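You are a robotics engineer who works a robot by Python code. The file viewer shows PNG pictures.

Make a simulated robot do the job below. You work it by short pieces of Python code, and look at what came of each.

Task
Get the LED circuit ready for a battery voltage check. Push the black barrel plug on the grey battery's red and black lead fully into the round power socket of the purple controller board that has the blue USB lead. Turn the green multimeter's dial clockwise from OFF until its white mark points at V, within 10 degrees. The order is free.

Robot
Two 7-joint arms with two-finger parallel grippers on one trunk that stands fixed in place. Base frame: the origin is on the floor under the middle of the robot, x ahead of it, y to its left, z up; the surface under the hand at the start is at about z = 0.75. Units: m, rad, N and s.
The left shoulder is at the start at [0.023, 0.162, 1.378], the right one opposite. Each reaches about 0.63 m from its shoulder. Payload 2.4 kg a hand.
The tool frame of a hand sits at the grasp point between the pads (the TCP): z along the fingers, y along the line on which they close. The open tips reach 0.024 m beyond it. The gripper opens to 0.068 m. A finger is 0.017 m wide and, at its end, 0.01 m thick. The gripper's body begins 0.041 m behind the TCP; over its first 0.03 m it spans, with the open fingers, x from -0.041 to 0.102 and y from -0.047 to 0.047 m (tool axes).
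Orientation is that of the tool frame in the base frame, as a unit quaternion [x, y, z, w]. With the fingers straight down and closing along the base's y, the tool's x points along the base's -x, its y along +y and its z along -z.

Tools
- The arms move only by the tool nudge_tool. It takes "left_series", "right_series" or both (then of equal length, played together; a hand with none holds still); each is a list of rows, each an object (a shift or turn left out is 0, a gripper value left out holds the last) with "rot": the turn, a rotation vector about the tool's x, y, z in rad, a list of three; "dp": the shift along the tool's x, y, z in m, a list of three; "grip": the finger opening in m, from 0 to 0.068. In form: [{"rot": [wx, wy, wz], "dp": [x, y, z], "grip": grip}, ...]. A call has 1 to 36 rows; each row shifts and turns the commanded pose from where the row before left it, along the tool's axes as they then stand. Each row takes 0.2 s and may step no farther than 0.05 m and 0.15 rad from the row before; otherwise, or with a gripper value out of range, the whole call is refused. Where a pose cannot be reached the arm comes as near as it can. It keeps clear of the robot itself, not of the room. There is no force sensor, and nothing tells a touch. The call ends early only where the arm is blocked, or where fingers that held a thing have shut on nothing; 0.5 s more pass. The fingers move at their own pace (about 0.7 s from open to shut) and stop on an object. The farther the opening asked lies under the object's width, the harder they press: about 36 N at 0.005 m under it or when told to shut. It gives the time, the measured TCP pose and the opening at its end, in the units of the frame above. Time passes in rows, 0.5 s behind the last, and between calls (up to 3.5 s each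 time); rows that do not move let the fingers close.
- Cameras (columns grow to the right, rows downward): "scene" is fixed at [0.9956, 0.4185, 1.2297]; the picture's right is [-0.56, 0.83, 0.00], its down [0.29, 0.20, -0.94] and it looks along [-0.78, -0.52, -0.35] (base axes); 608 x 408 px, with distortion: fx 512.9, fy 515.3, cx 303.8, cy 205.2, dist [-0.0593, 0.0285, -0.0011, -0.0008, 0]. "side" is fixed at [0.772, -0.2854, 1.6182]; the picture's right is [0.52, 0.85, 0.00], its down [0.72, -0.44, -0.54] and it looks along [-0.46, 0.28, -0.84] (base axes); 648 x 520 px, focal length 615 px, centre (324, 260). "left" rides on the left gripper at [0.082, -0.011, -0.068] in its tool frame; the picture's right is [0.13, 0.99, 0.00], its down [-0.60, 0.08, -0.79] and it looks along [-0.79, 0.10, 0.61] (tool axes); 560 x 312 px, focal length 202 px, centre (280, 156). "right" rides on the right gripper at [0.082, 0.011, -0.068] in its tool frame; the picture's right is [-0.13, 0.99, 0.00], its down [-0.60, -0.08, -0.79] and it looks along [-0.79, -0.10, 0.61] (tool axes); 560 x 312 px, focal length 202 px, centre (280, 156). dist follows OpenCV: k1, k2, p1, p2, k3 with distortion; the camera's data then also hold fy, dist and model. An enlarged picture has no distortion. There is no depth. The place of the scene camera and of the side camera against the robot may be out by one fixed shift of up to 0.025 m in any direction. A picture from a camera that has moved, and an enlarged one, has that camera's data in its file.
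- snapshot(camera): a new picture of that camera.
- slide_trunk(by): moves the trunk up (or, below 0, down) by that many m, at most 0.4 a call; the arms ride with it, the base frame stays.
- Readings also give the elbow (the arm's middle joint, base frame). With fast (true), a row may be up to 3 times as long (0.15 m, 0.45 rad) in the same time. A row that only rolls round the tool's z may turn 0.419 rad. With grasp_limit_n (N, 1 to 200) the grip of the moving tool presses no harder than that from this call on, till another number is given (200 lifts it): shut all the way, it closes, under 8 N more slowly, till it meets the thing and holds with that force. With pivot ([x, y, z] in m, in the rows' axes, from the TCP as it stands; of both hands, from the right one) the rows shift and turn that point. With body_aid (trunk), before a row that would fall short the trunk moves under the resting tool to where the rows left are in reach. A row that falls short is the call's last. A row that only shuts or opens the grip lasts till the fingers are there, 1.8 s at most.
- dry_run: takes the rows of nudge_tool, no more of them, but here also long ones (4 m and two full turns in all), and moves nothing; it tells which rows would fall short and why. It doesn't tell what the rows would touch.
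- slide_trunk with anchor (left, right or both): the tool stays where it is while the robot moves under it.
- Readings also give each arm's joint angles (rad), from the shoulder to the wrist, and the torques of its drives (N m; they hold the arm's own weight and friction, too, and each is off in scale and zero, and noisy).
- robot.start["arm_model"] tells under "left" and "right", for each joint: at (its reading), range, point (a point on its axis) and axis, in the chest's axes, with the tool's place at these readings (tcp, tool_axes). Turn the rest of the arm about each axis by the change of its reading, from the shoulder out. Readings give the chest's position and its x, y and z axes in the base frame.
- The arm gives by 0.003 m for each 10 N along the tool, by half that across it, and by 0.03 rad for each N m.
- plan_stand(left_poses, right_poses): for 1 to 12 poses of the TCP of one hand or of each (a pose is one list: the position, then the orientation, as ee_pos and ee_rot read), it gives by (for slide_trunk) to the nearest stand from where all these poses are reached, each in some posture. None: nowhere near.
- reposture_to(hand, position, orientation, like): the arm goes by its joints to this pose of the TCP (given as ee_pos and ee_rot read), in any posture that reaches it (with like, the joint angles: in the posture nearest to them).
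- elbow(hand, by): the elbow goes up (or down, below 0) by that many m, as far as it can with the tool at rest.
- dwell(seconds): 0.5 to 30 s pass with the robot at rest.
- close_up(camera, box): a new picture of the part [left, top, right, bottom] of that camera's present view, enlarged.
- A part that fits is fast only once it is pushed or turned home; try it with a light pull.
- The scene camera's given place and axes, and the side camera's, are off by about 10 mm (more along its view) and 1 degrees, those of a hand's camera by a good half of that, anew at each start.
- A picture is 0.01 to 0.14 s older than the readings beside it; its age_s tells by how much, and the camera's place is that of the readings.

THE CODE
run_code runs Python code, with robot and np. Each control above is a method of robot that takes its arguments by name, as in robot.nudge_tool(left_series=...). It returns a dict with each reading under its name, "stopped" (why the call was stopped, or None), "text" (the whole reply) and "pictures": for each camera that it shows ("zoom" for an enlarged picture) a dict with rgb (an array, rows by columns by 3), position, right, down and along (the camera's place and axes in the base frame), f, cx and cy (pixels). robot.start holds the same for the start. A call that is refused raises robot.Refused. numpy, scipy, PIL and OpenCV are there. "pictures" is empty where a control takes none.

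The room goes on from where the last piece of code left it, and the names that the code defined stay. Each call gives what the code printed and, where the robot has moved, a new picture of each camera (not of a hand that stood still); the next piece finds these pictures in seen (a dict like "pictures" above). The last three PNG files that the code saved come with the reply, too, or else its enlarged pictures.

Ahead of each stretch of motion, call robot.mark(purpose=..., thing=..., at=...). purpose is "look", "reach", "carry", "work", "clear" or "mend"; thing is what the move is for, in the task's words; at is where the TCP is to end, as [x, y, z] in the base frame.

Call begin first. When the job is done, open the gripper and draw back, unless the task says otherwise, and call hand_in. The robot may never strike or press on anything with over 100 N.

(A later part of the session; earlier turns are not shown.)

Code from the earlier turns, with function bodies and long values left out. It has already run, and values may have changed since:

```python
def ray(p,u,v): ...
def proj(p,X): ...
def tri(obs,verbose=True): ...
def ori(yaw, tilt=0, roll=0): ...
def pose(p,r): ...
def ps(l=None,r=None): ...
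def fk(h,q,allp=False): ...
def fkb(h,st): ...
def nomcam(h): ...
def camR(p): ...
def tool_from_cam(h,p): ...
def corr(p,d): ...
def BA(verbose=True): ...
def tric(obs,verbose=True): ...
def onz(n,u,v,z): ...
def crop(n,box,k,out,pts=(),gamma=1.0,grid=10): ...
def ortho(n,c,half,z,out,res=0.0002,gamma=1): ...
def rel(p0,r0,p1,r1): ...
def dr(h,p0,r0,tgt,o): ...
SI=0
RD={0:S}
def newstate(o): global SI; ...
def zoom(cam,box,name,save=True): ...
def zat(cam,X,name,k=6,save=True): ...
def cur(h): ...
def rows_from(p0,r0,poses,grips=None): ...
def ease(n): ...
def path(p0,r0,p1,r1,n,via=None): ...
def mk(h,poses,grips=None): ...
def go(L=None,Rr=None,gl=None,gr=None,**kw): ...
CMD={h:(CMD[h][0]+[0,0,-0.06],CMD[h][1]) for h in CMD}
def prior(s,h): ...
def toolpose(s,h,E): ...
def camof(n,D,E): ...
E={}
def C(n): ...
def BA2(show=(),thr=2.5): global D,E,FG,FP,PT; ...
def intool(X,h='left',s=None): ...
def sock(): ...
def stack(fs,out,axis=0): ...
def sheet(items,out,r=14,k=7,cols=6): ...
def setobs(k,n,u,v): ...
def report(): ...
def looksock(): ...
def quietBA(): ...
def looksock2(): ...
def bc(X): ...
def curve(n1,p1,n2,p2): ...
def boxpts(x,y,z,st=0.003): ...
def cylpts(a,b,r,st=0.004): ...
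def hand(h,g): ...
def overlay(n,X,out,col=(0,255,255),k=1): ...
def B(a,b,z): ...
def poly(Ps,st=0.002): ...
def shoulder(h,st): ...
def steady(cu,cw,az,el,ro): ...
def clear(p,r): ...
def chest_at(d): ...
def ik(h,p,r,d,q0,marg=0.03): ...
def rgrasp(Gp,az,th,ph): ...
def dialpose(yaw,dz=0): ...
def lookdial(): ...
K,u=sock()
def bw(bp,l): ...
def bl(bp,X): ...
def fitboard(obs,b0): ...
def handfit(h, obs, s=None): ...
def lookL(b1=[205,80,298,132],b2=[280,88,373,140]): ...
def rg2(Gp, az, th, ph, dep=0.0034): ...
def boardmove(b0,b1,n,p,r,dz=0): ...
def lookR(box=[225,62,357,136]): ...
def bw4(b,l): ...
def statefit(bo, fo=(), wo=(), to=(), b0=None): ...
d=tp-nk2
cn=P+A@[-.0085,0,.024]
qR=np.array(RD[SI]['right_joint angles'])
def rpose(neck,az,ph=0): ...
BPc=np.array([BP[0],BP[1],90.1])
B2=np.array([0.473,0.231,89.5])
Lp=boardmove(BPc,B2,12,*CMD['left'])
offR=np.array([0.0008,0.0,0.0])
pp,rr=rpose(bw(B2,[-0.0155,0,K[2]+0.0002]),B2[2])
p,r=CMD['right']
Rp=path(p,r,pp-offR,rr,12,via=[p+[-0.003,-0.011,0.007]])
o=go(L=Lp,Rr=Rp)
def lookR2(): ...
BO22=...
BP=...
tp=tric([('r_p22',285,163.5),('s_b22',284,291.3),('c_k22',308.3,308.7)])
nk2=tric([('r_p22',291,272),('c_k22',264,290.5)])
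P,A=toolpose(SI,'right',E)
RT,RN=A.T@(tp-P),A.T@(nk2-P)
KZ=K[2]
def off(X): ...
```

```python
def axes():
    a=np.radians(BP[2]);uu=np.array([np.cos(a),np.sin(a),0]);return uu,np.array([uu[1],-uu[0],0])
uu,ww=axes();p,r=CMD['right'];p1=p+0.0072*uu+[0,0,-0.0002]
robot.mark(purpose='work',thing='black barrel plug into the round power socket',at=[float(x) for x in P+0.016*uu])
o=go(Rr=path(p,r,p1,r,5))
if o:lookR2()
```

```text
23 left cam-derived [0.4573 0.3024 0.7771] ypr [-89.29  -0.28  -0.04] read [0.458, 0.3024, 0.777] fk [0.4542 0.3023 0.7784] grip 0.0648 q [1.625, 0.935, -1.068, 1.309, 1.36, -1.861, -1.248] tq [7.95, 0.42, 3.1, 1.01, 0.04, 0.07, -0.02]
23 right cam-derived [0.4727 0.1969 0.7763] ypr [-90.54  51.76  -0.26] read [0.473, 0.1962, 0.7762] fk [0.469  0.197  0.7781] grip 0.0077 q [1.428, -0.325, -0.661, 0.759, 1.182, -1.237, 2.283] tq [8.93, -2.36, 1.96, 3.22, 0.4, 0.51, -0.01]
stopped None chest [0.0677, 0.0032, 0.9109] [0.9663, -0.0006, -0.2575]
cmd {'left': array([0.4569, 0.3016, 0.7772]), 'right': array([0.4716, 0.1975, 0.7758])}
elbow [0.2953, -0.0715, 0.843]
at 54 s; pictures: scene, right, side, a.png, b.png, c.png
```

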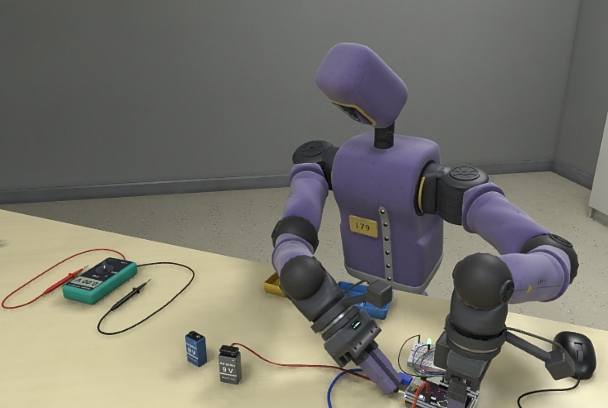

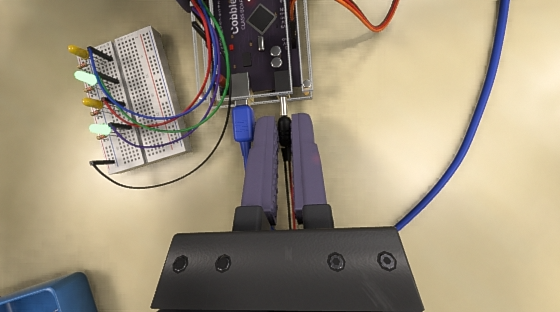

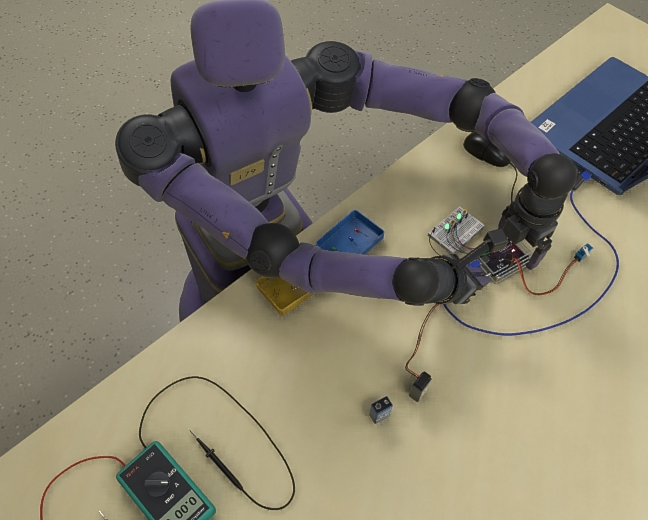

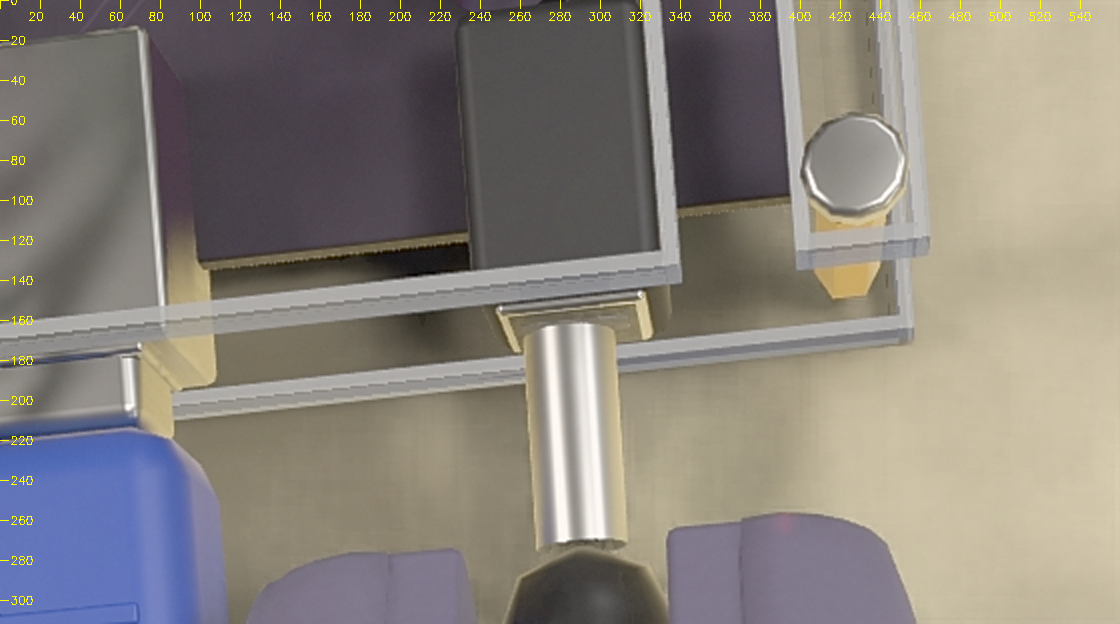

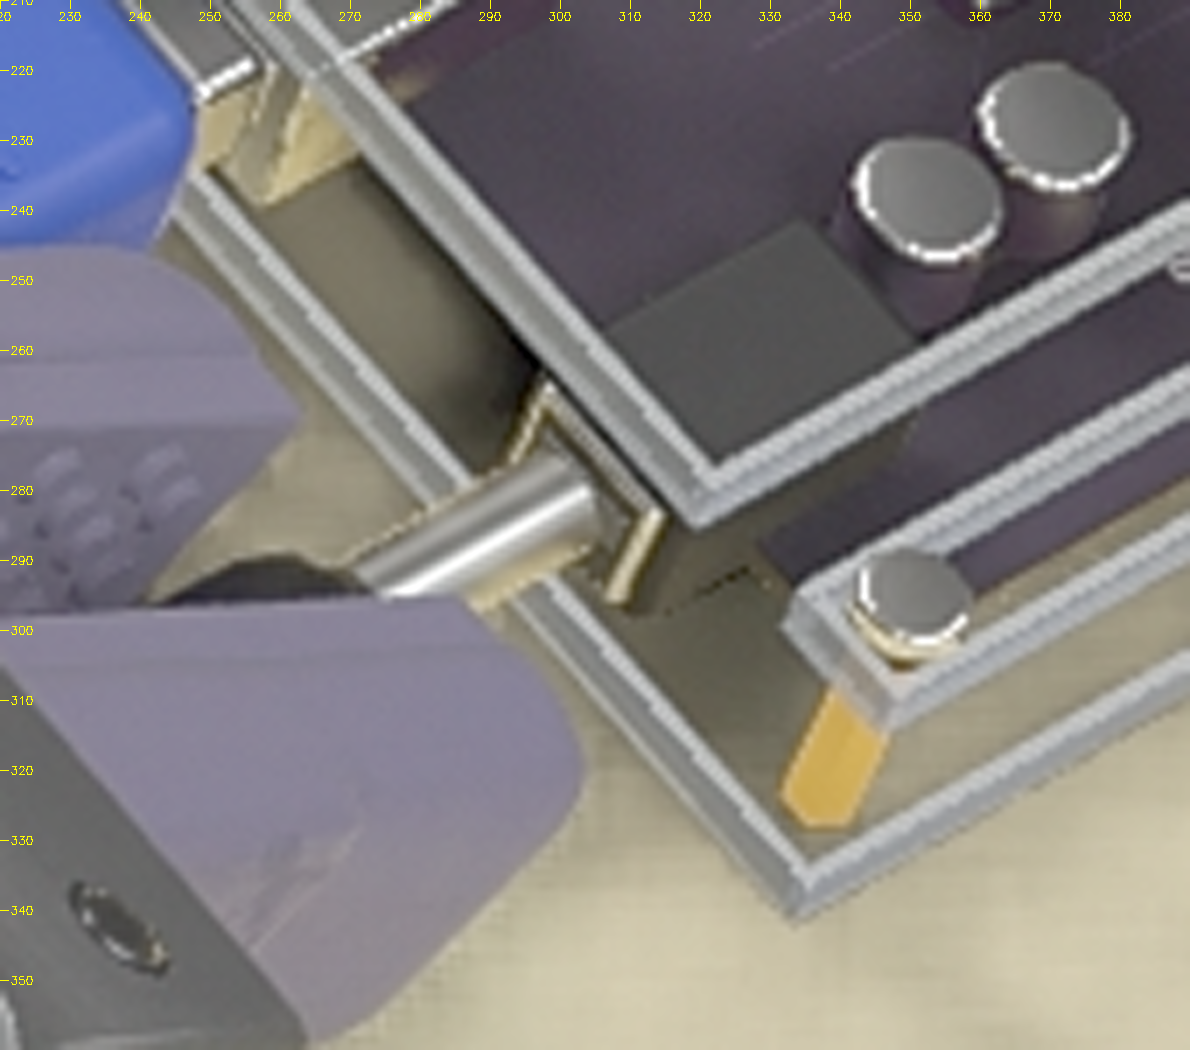

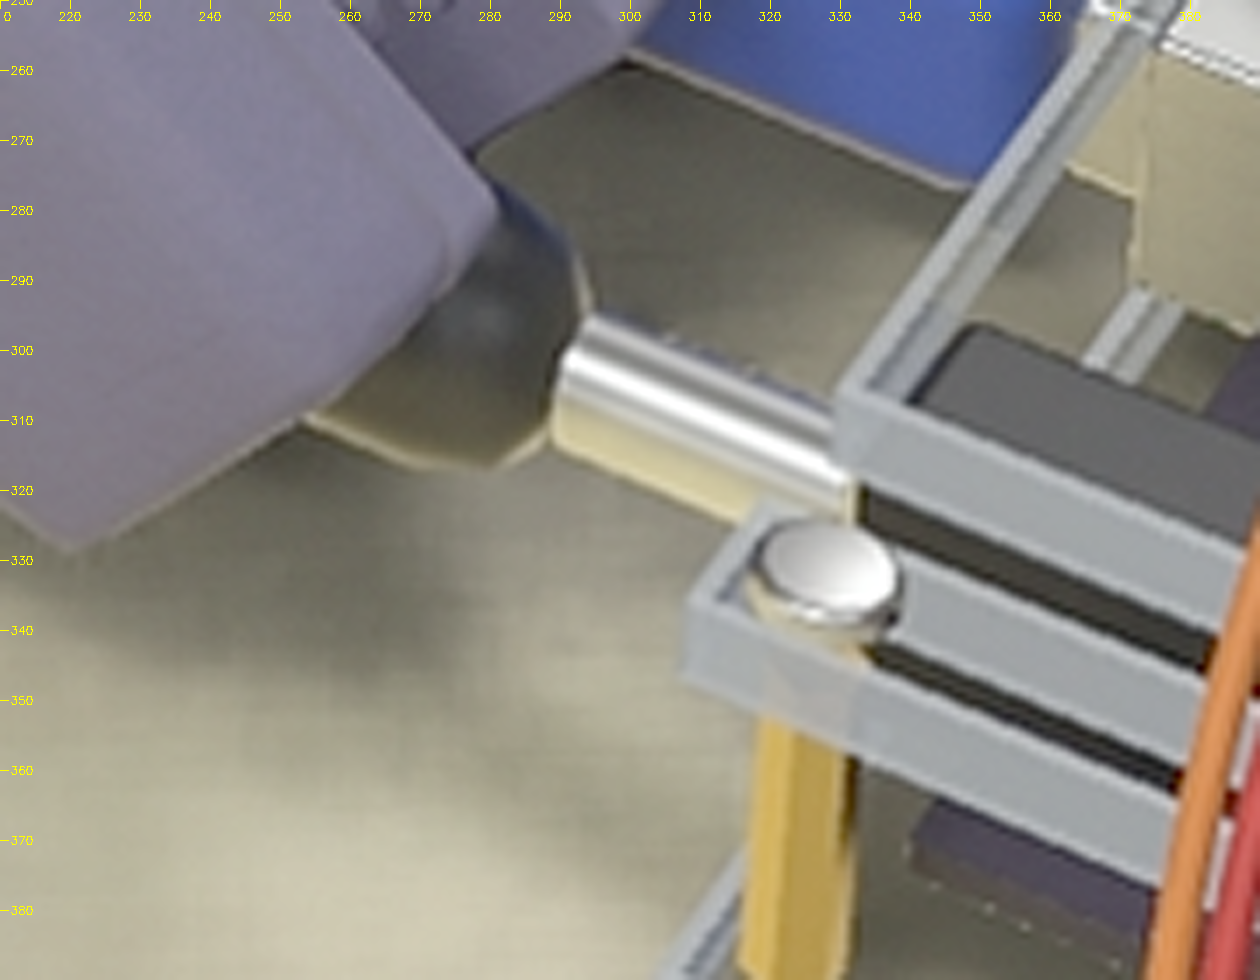

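```python
p,r=CMD['right'];p1=p+0.0105*uu+0.0003*ww
o=go(Rr=path(p,r,p1,r,8,via=[p+0.003*uu+0.0003*ww]))
def lookR3():
    s=SI;print('elbow',RD[s]['right_elbow'])
    zoom('right',[236,92,329,144],f'r_p{s}',save=False);crop(f'r_p{s}',[0,0,560,312],2,'a.png',gamma=0.6,grid=20)
    zoom('side',[440,225,548,315],f's_b{s}',save=False);crop(f's_b{s}',[220,210,390,360],7,'b.png',gamma=0.6)
    zoom('scene',[350,340,451,408],f'c_k{s}',save=False);crop(f'c_k{s}',[230,250,410,390],7,'c.png',gamma=0.6)
if o:lookR3()
```

```text
24 left cam-derived [0.4561 0.3029 0.7771] ypr [-89.01  -0.02  -0.1 ] read [0.4574, 0.3023, 0.7761] fk [0.4552 0.3025 0.7789] grip 0.0648 q [1.625, 0.935, -1.068, 1.302, 1.354, -1.861, -1.248] tq [6.24, -1.44, 2.77, 1.84, 1.23, 0.02, -0.3]
24 right cam-derived [0.4742 0.2049 0.7772] ypr [-90.34  51.48  -0.23] read [0.4733, 0.2035, 0.7772] fk [0.471  0.2039 0.7792] grip 0.0077 q [1.475, -0.374, -0.649, 0.644, 1.19, -1.213, 2.234] tq [7.38, -3.49, 1.23, 3.32, 0.58, 0.85, 0.13]
stopped None chest [0.0683, 0.0013, 0.9115] [0.9664, -0.0006, -0.257]
cmd {'left': array([0.4569, 0.3016, 0.7772]), 'right': array([0.4721, 0.208 , 0.7758])}
elbow [0.2933, -0.0608, 0.8513]
at 56 s; pictures: scene, right, side, a.png, b.png, c.png
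```

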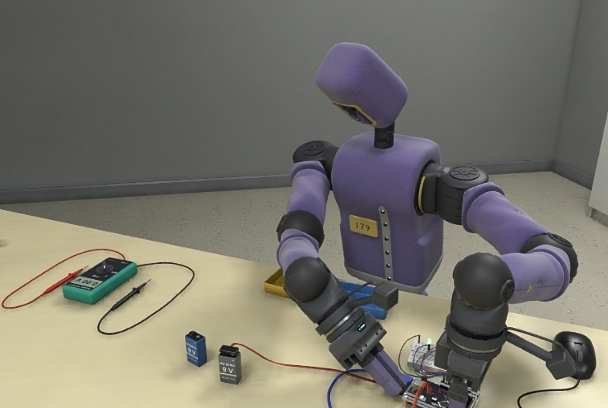

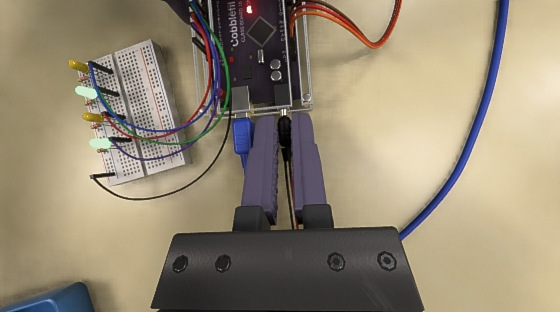

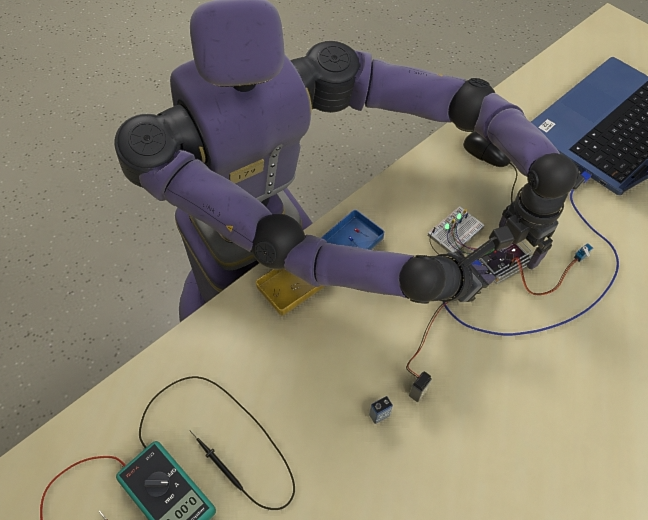

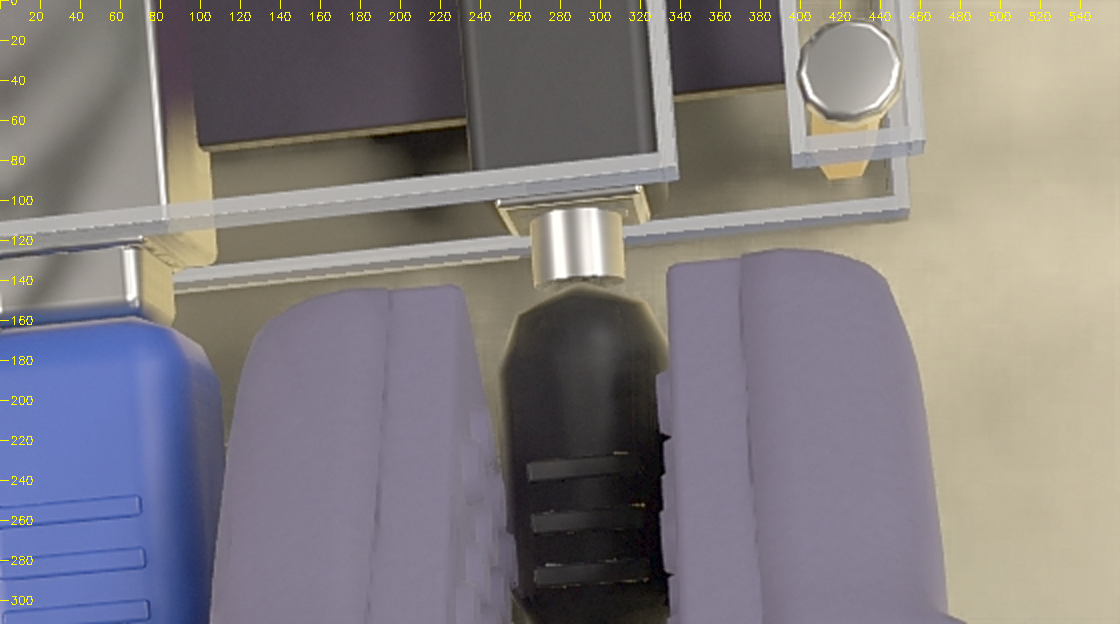

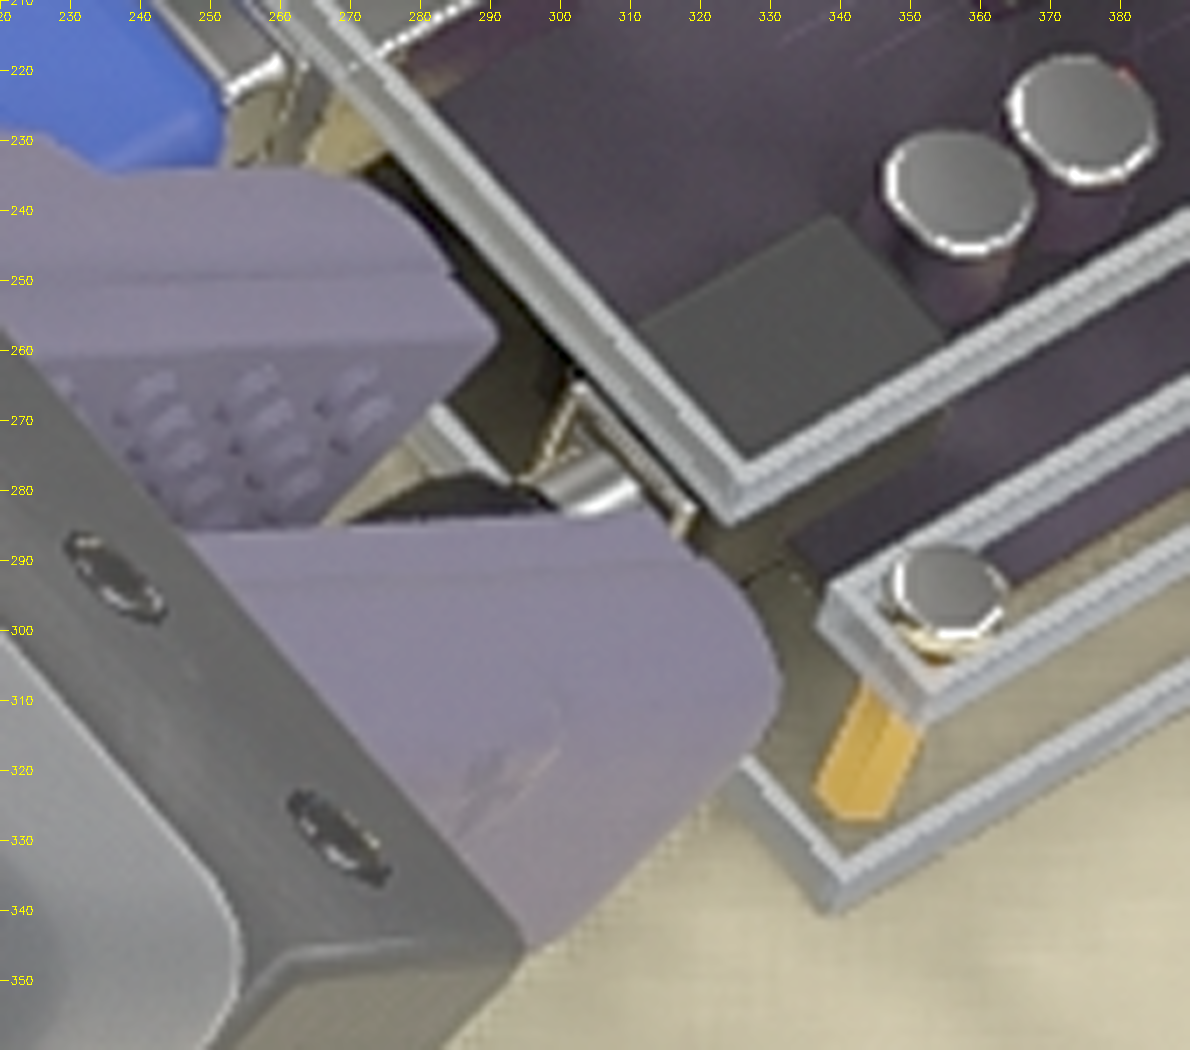

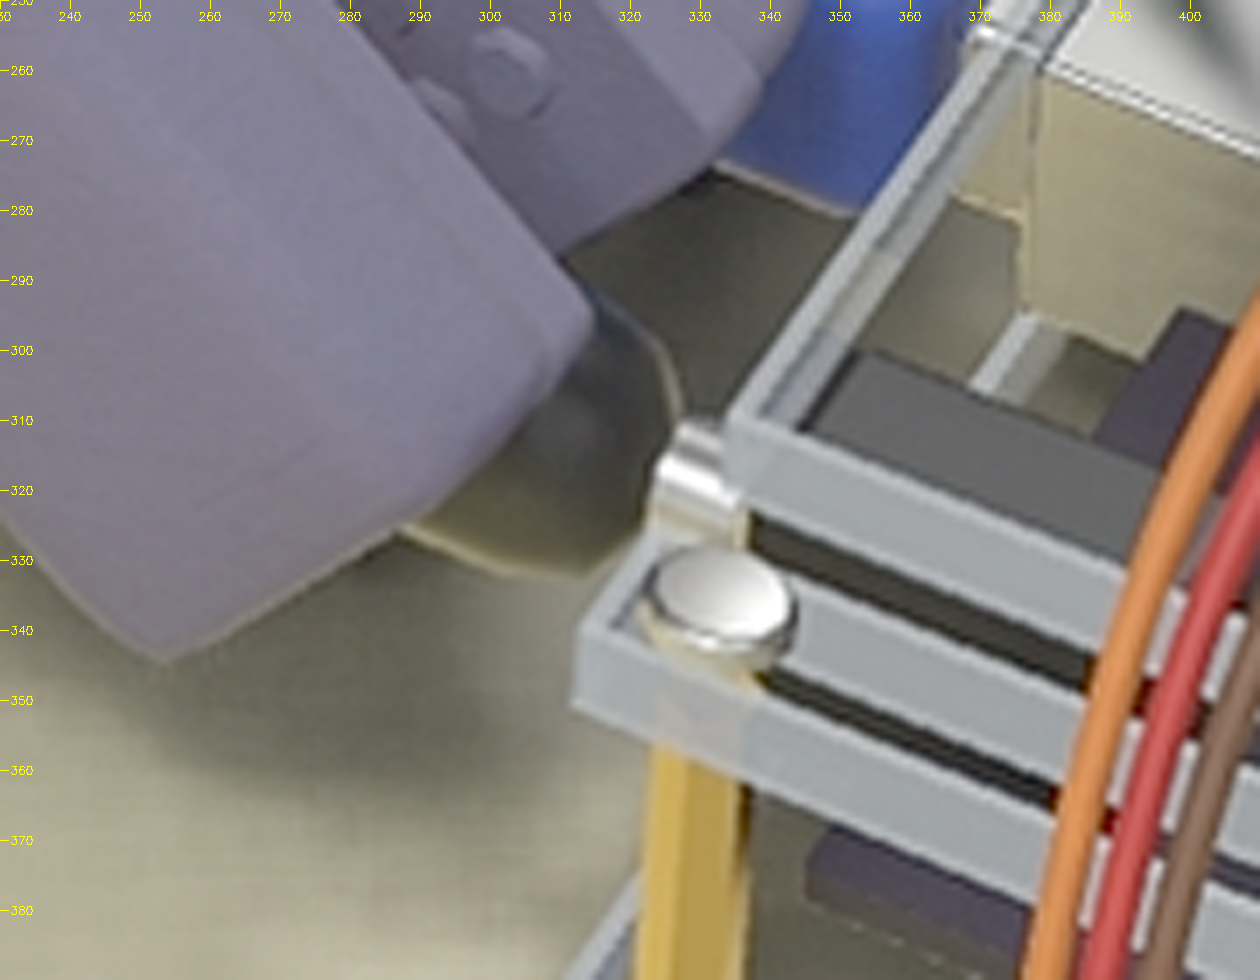

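```python
p,r=CMD['right'];p1=p+0.003*uu
o=go(Rr=path(p,r,p1,r,4))
if o:lookR3()
```

```text
25 left cam-derived [0.4584 0.3043 0.7766] ypr [-88.64  -0.03  -0.09] read [0.4573, 0.3045, 0.7771] fk [0.4551 0.3034 0.7788] grip 0.0648 q [1.625, 0.935, -1.068, 1.297, 1.353, -1.861, -1.248] tq [6.56, -3.58, 2.4, 2.75, 1.98, 0.12, -0.42]
25 right cam-derived [0.4749 0.2069 0.7777] ypr [-90.08  51.38  -0.05] read [0.4744, 0.2056, 0.7771] fk [0.4719 0.2048 0.7791] grip 0.0077 q [1.491, -0.386, -0.644, 0.607, 1.194, -1.208, 2.218] tq [7.05, -6.48, 1.4, 3.67, 0.83, 1.6, 0.08]
stopped None chest [0.0682, 0.0011, 0.9115] [0.9664, -0.0005, -0.2569]
cmd {'left': array([0.4569, 0.3016, 0.7772]), 'right': array([0.4721, 0.211 , 0.7758])}
elbow [0.2916, -0.055, 0.8563]
at 57 s; pictures: scene, side, a.png, b.png, c.png
```

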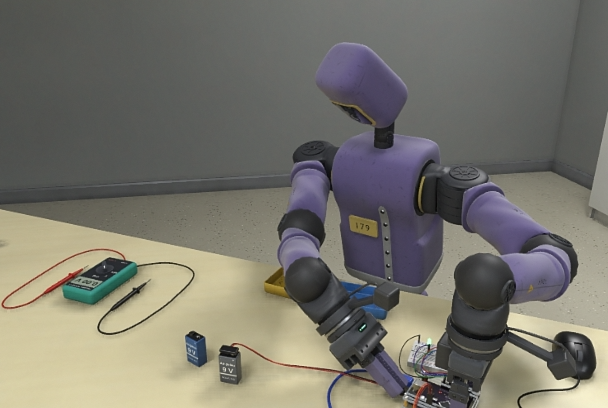

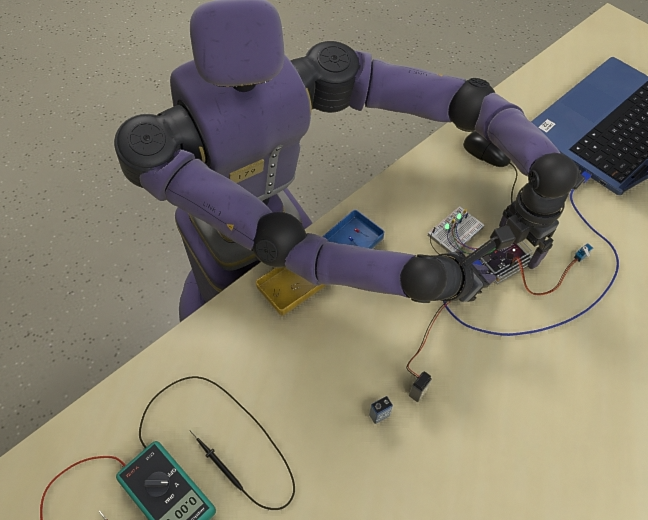

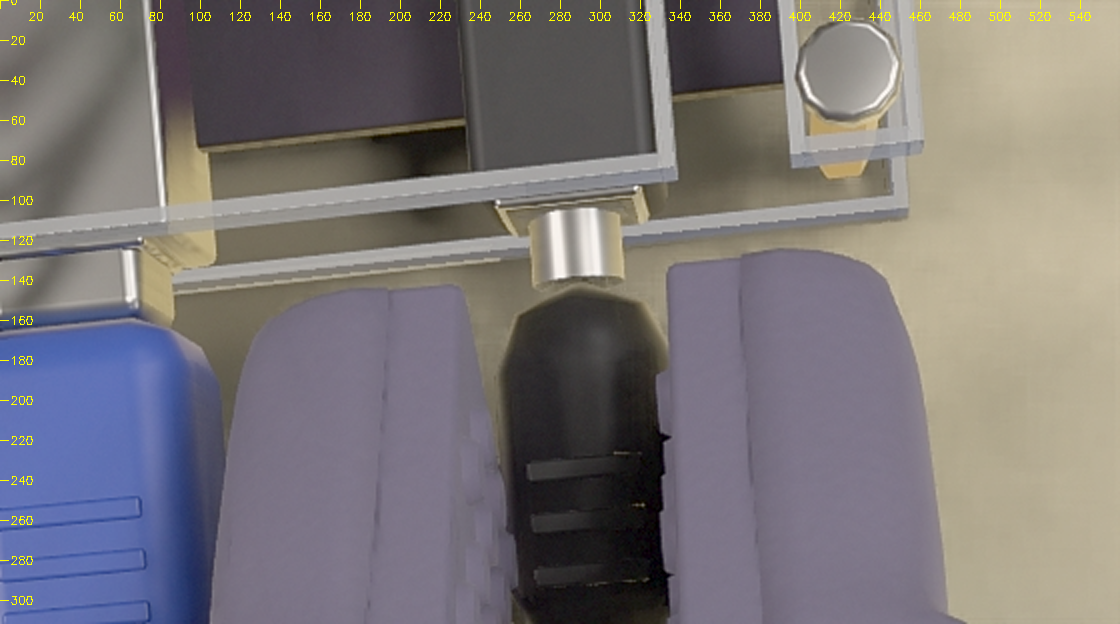

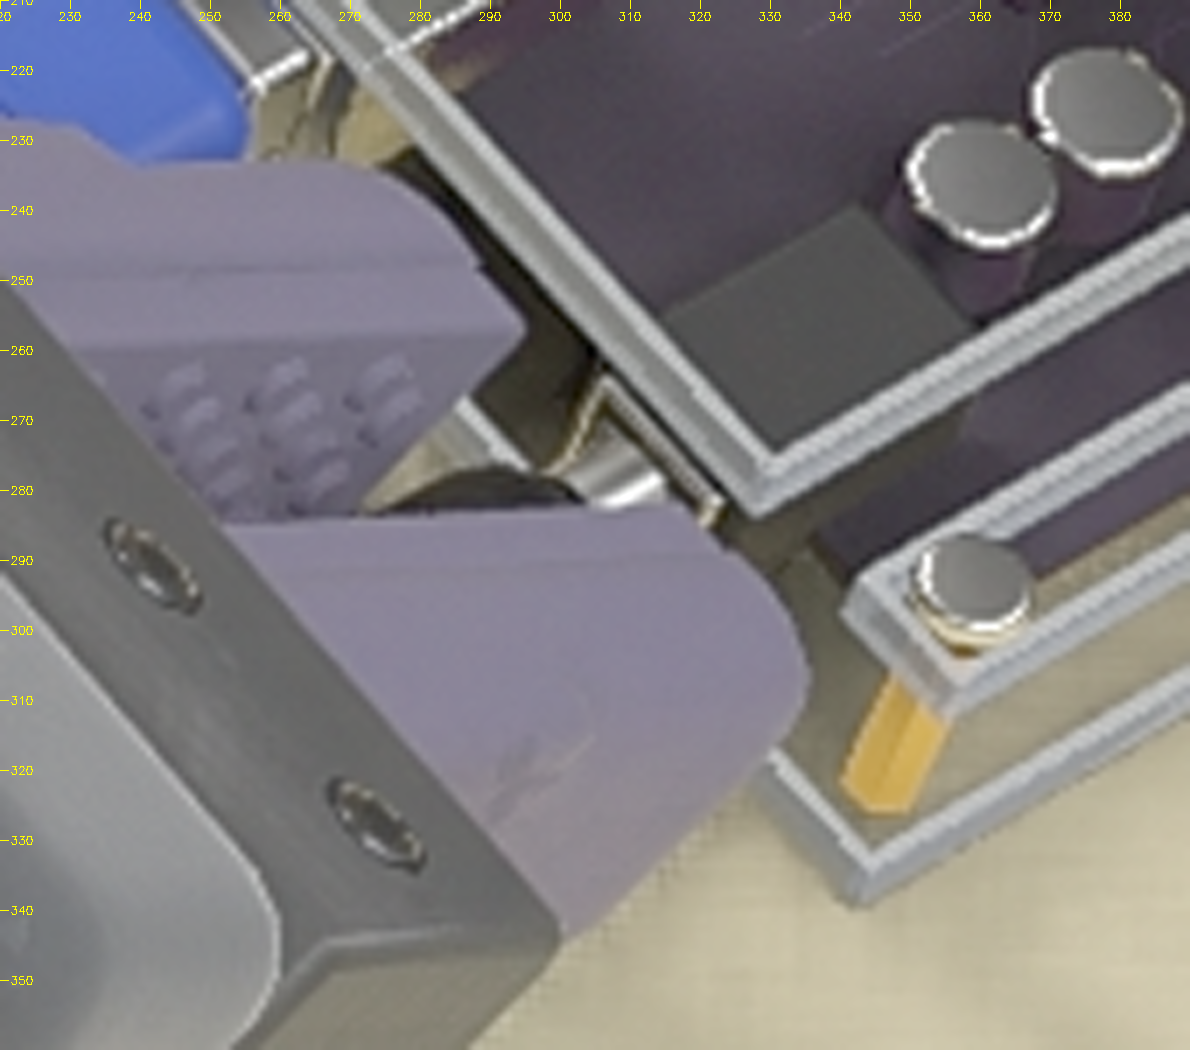

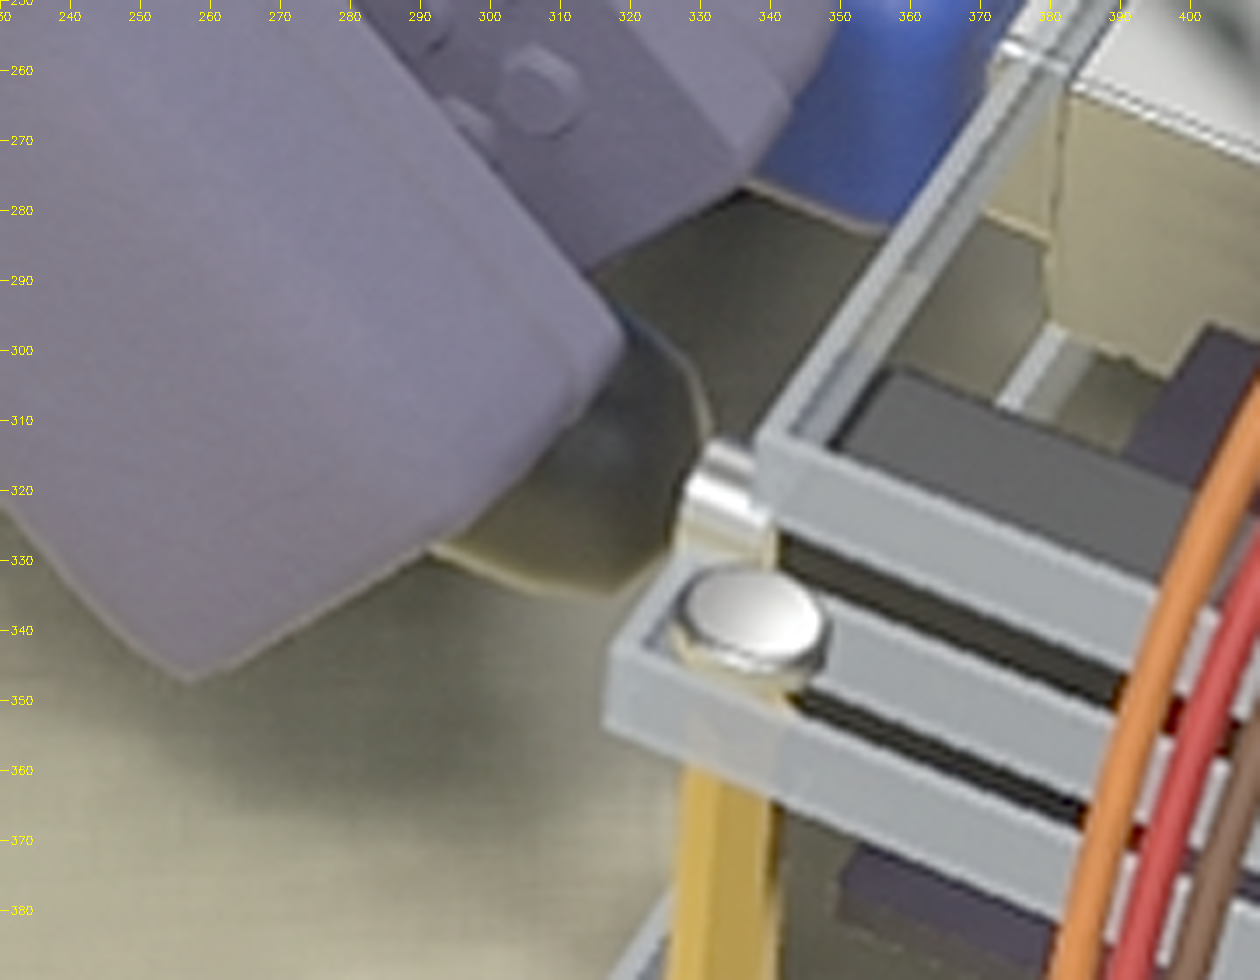

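```python
p,r=CMD['right'];p1=p-0.0075*uu
robot.mark(purpose='work',thing='black barrel plug, light pull to check it holds',at=[float(x) for x in p1+[0.001,0,0.0007]])
o=go(Rr=path(p,r,p1,r,6))
if o:lookR3()
```

```text
26 left cam-derived [0.4564 0.3011 0.7766] ypr [-89.46  -0.12  -0.05] read [0.457, 0.3011, 0.7776] fk [0.455  0.3005 0.779 ] grip 0.0648 q [1.625, 0.934, -1.068, 1.311, 1.358, -1.862, -1.246] tq [6.54, 0.48, 2.6, 0.82, 0.15, 0.12, -0.13]
26 right cam-derived [0.472  0.2032 0.7782] ypr [-90.54  51.53  -0.02] read [0.4726, 0.2034, 0.7775] fk [0.4707 0.2015 0.7788] grip 0.0077 q [1.452, -0.354, -0.656, 0.7, 1.178, -1.22, 2.267] tq [8.08, -1.56, 2.08, 3.44, 0.5, 0.23, 0.0]
stopped None chest [0.0685, 0.0018, 0.9114] [0.9663, -0.0005, -0.2573]
cmd {'left': array([0.4569, 0.3016, 0.7772]), 'right': array([0.472 , 0.2035, 0.7758])}
elbow [0.2913, -0.0656, 0.8462]
at 58 s; pictures: scene, right, side, a.png, b.png, c.png
```

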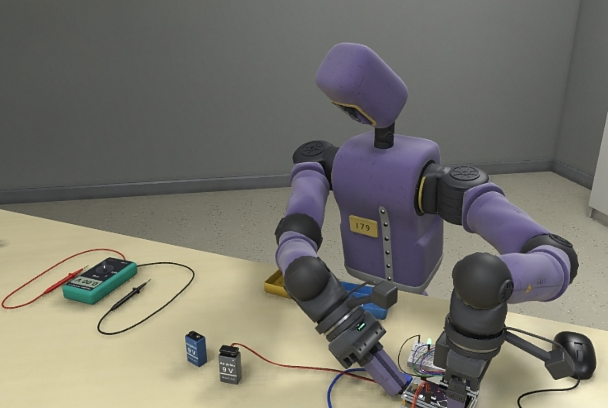

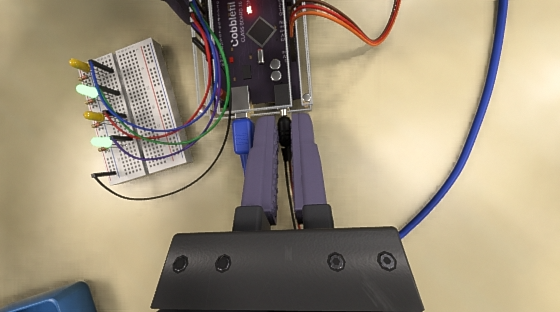

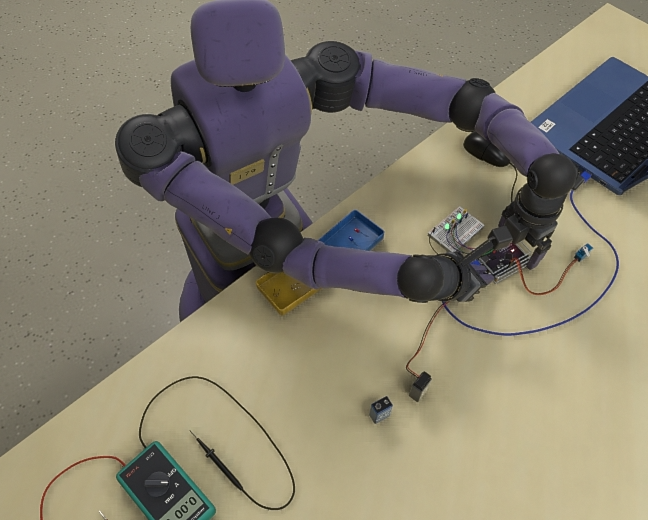

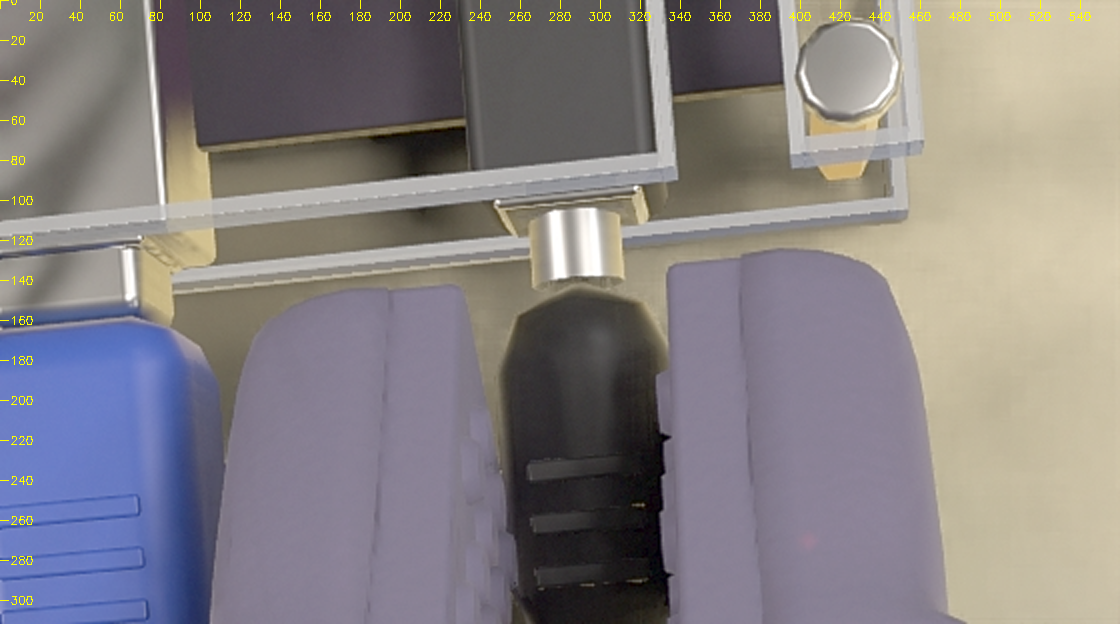

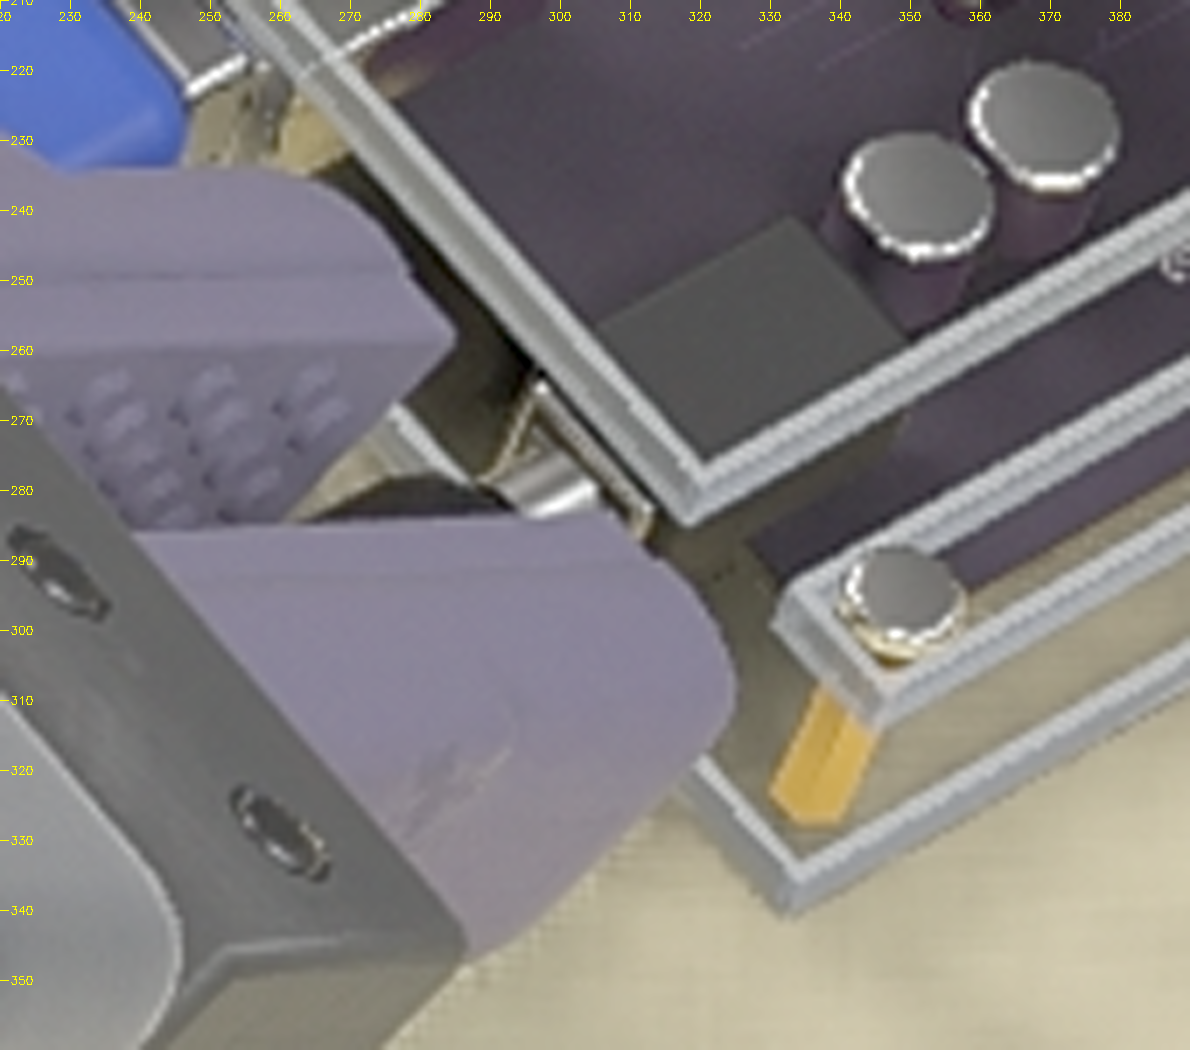

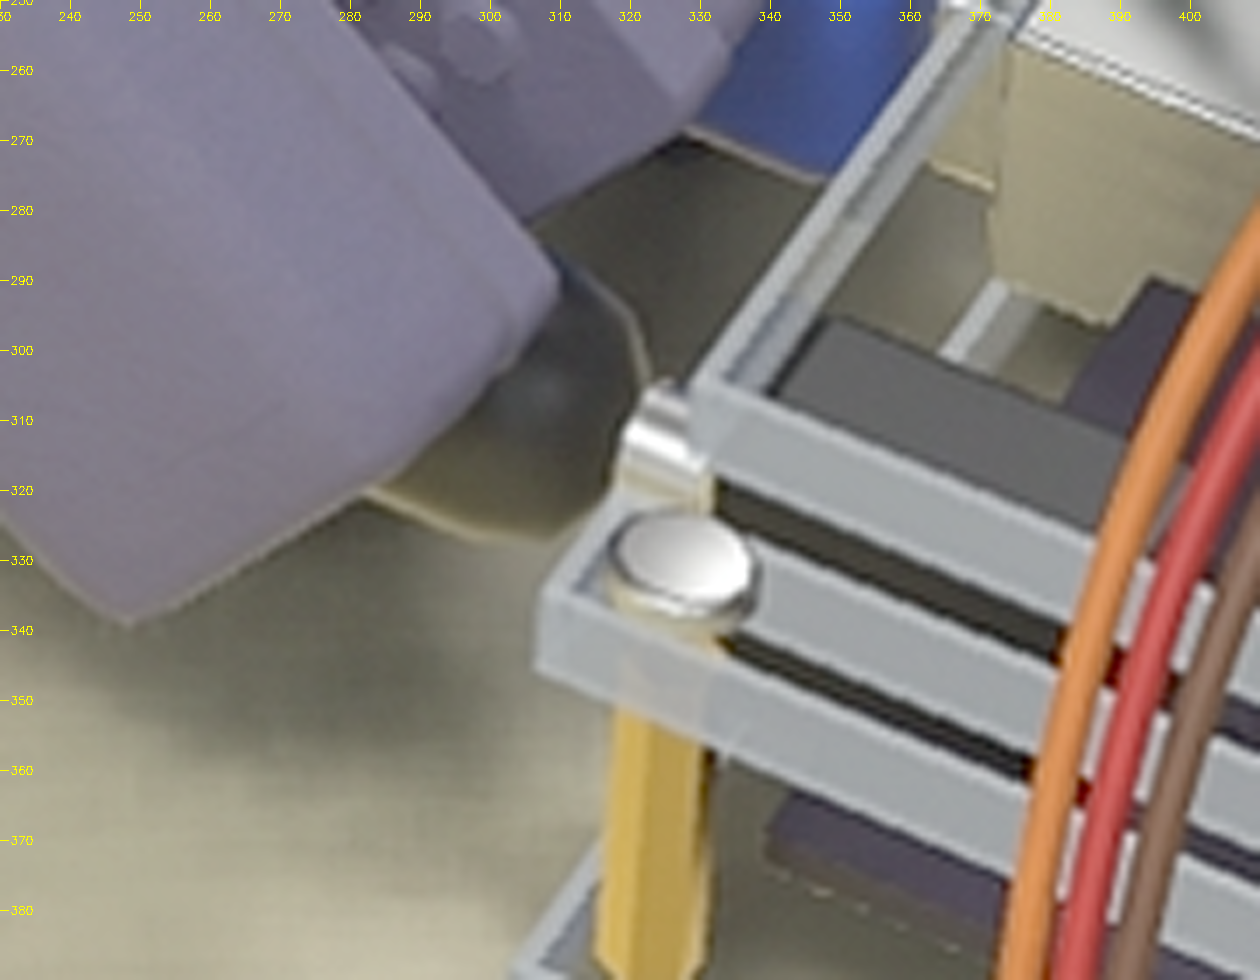

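```python
p,r=CMD['right'];p1=p-0.0016*uu
o=go(Rr=path(p,r,p1,r,3))
if o:lookR3()
```

```text
27 left cam-derived [0.456  0.3008 0.7771] ypr [-89.67  -0.13  -0.07] read [0.4569, 0.3009, 0.7775] fk [0.4546 0.3003 0.7785] grip 0.0648 q [1.623, 0.935, -1.068, 1.309, 1.36, -1.861, -1.251] tq [7.26, 1.36, 2.47, 0.39, -0.35, -0.07, 0.04]
27 right cam-derived [0.4708 0.2008 0.7761] ypr [-90.46  51.75  -0.11] read [0.4716, 0.2013, 0.7767] fk [0.4693 0.1995 0.7781] grip 0.0077 q [1.44, -0.346, -0.656, 0.721, 1.178, -1.227, 2.269] tq [8.35, -2.4, 1.59, 3.01, 0.35, 0.34, 0.02]
stopped None chest [0.0683, 0.0012, 0.9114] [0.9664, -0.0006, -0.2571]
cmd {'left': array([0.4569, 0.3016, 0.7772]), 'right': array([0.472 , 0.2019, 0.7758])}
elbow [0.2951, -0.0664, 0.843]
at 60 s; pictures: scene, side, a.png, b.png, c.png
```

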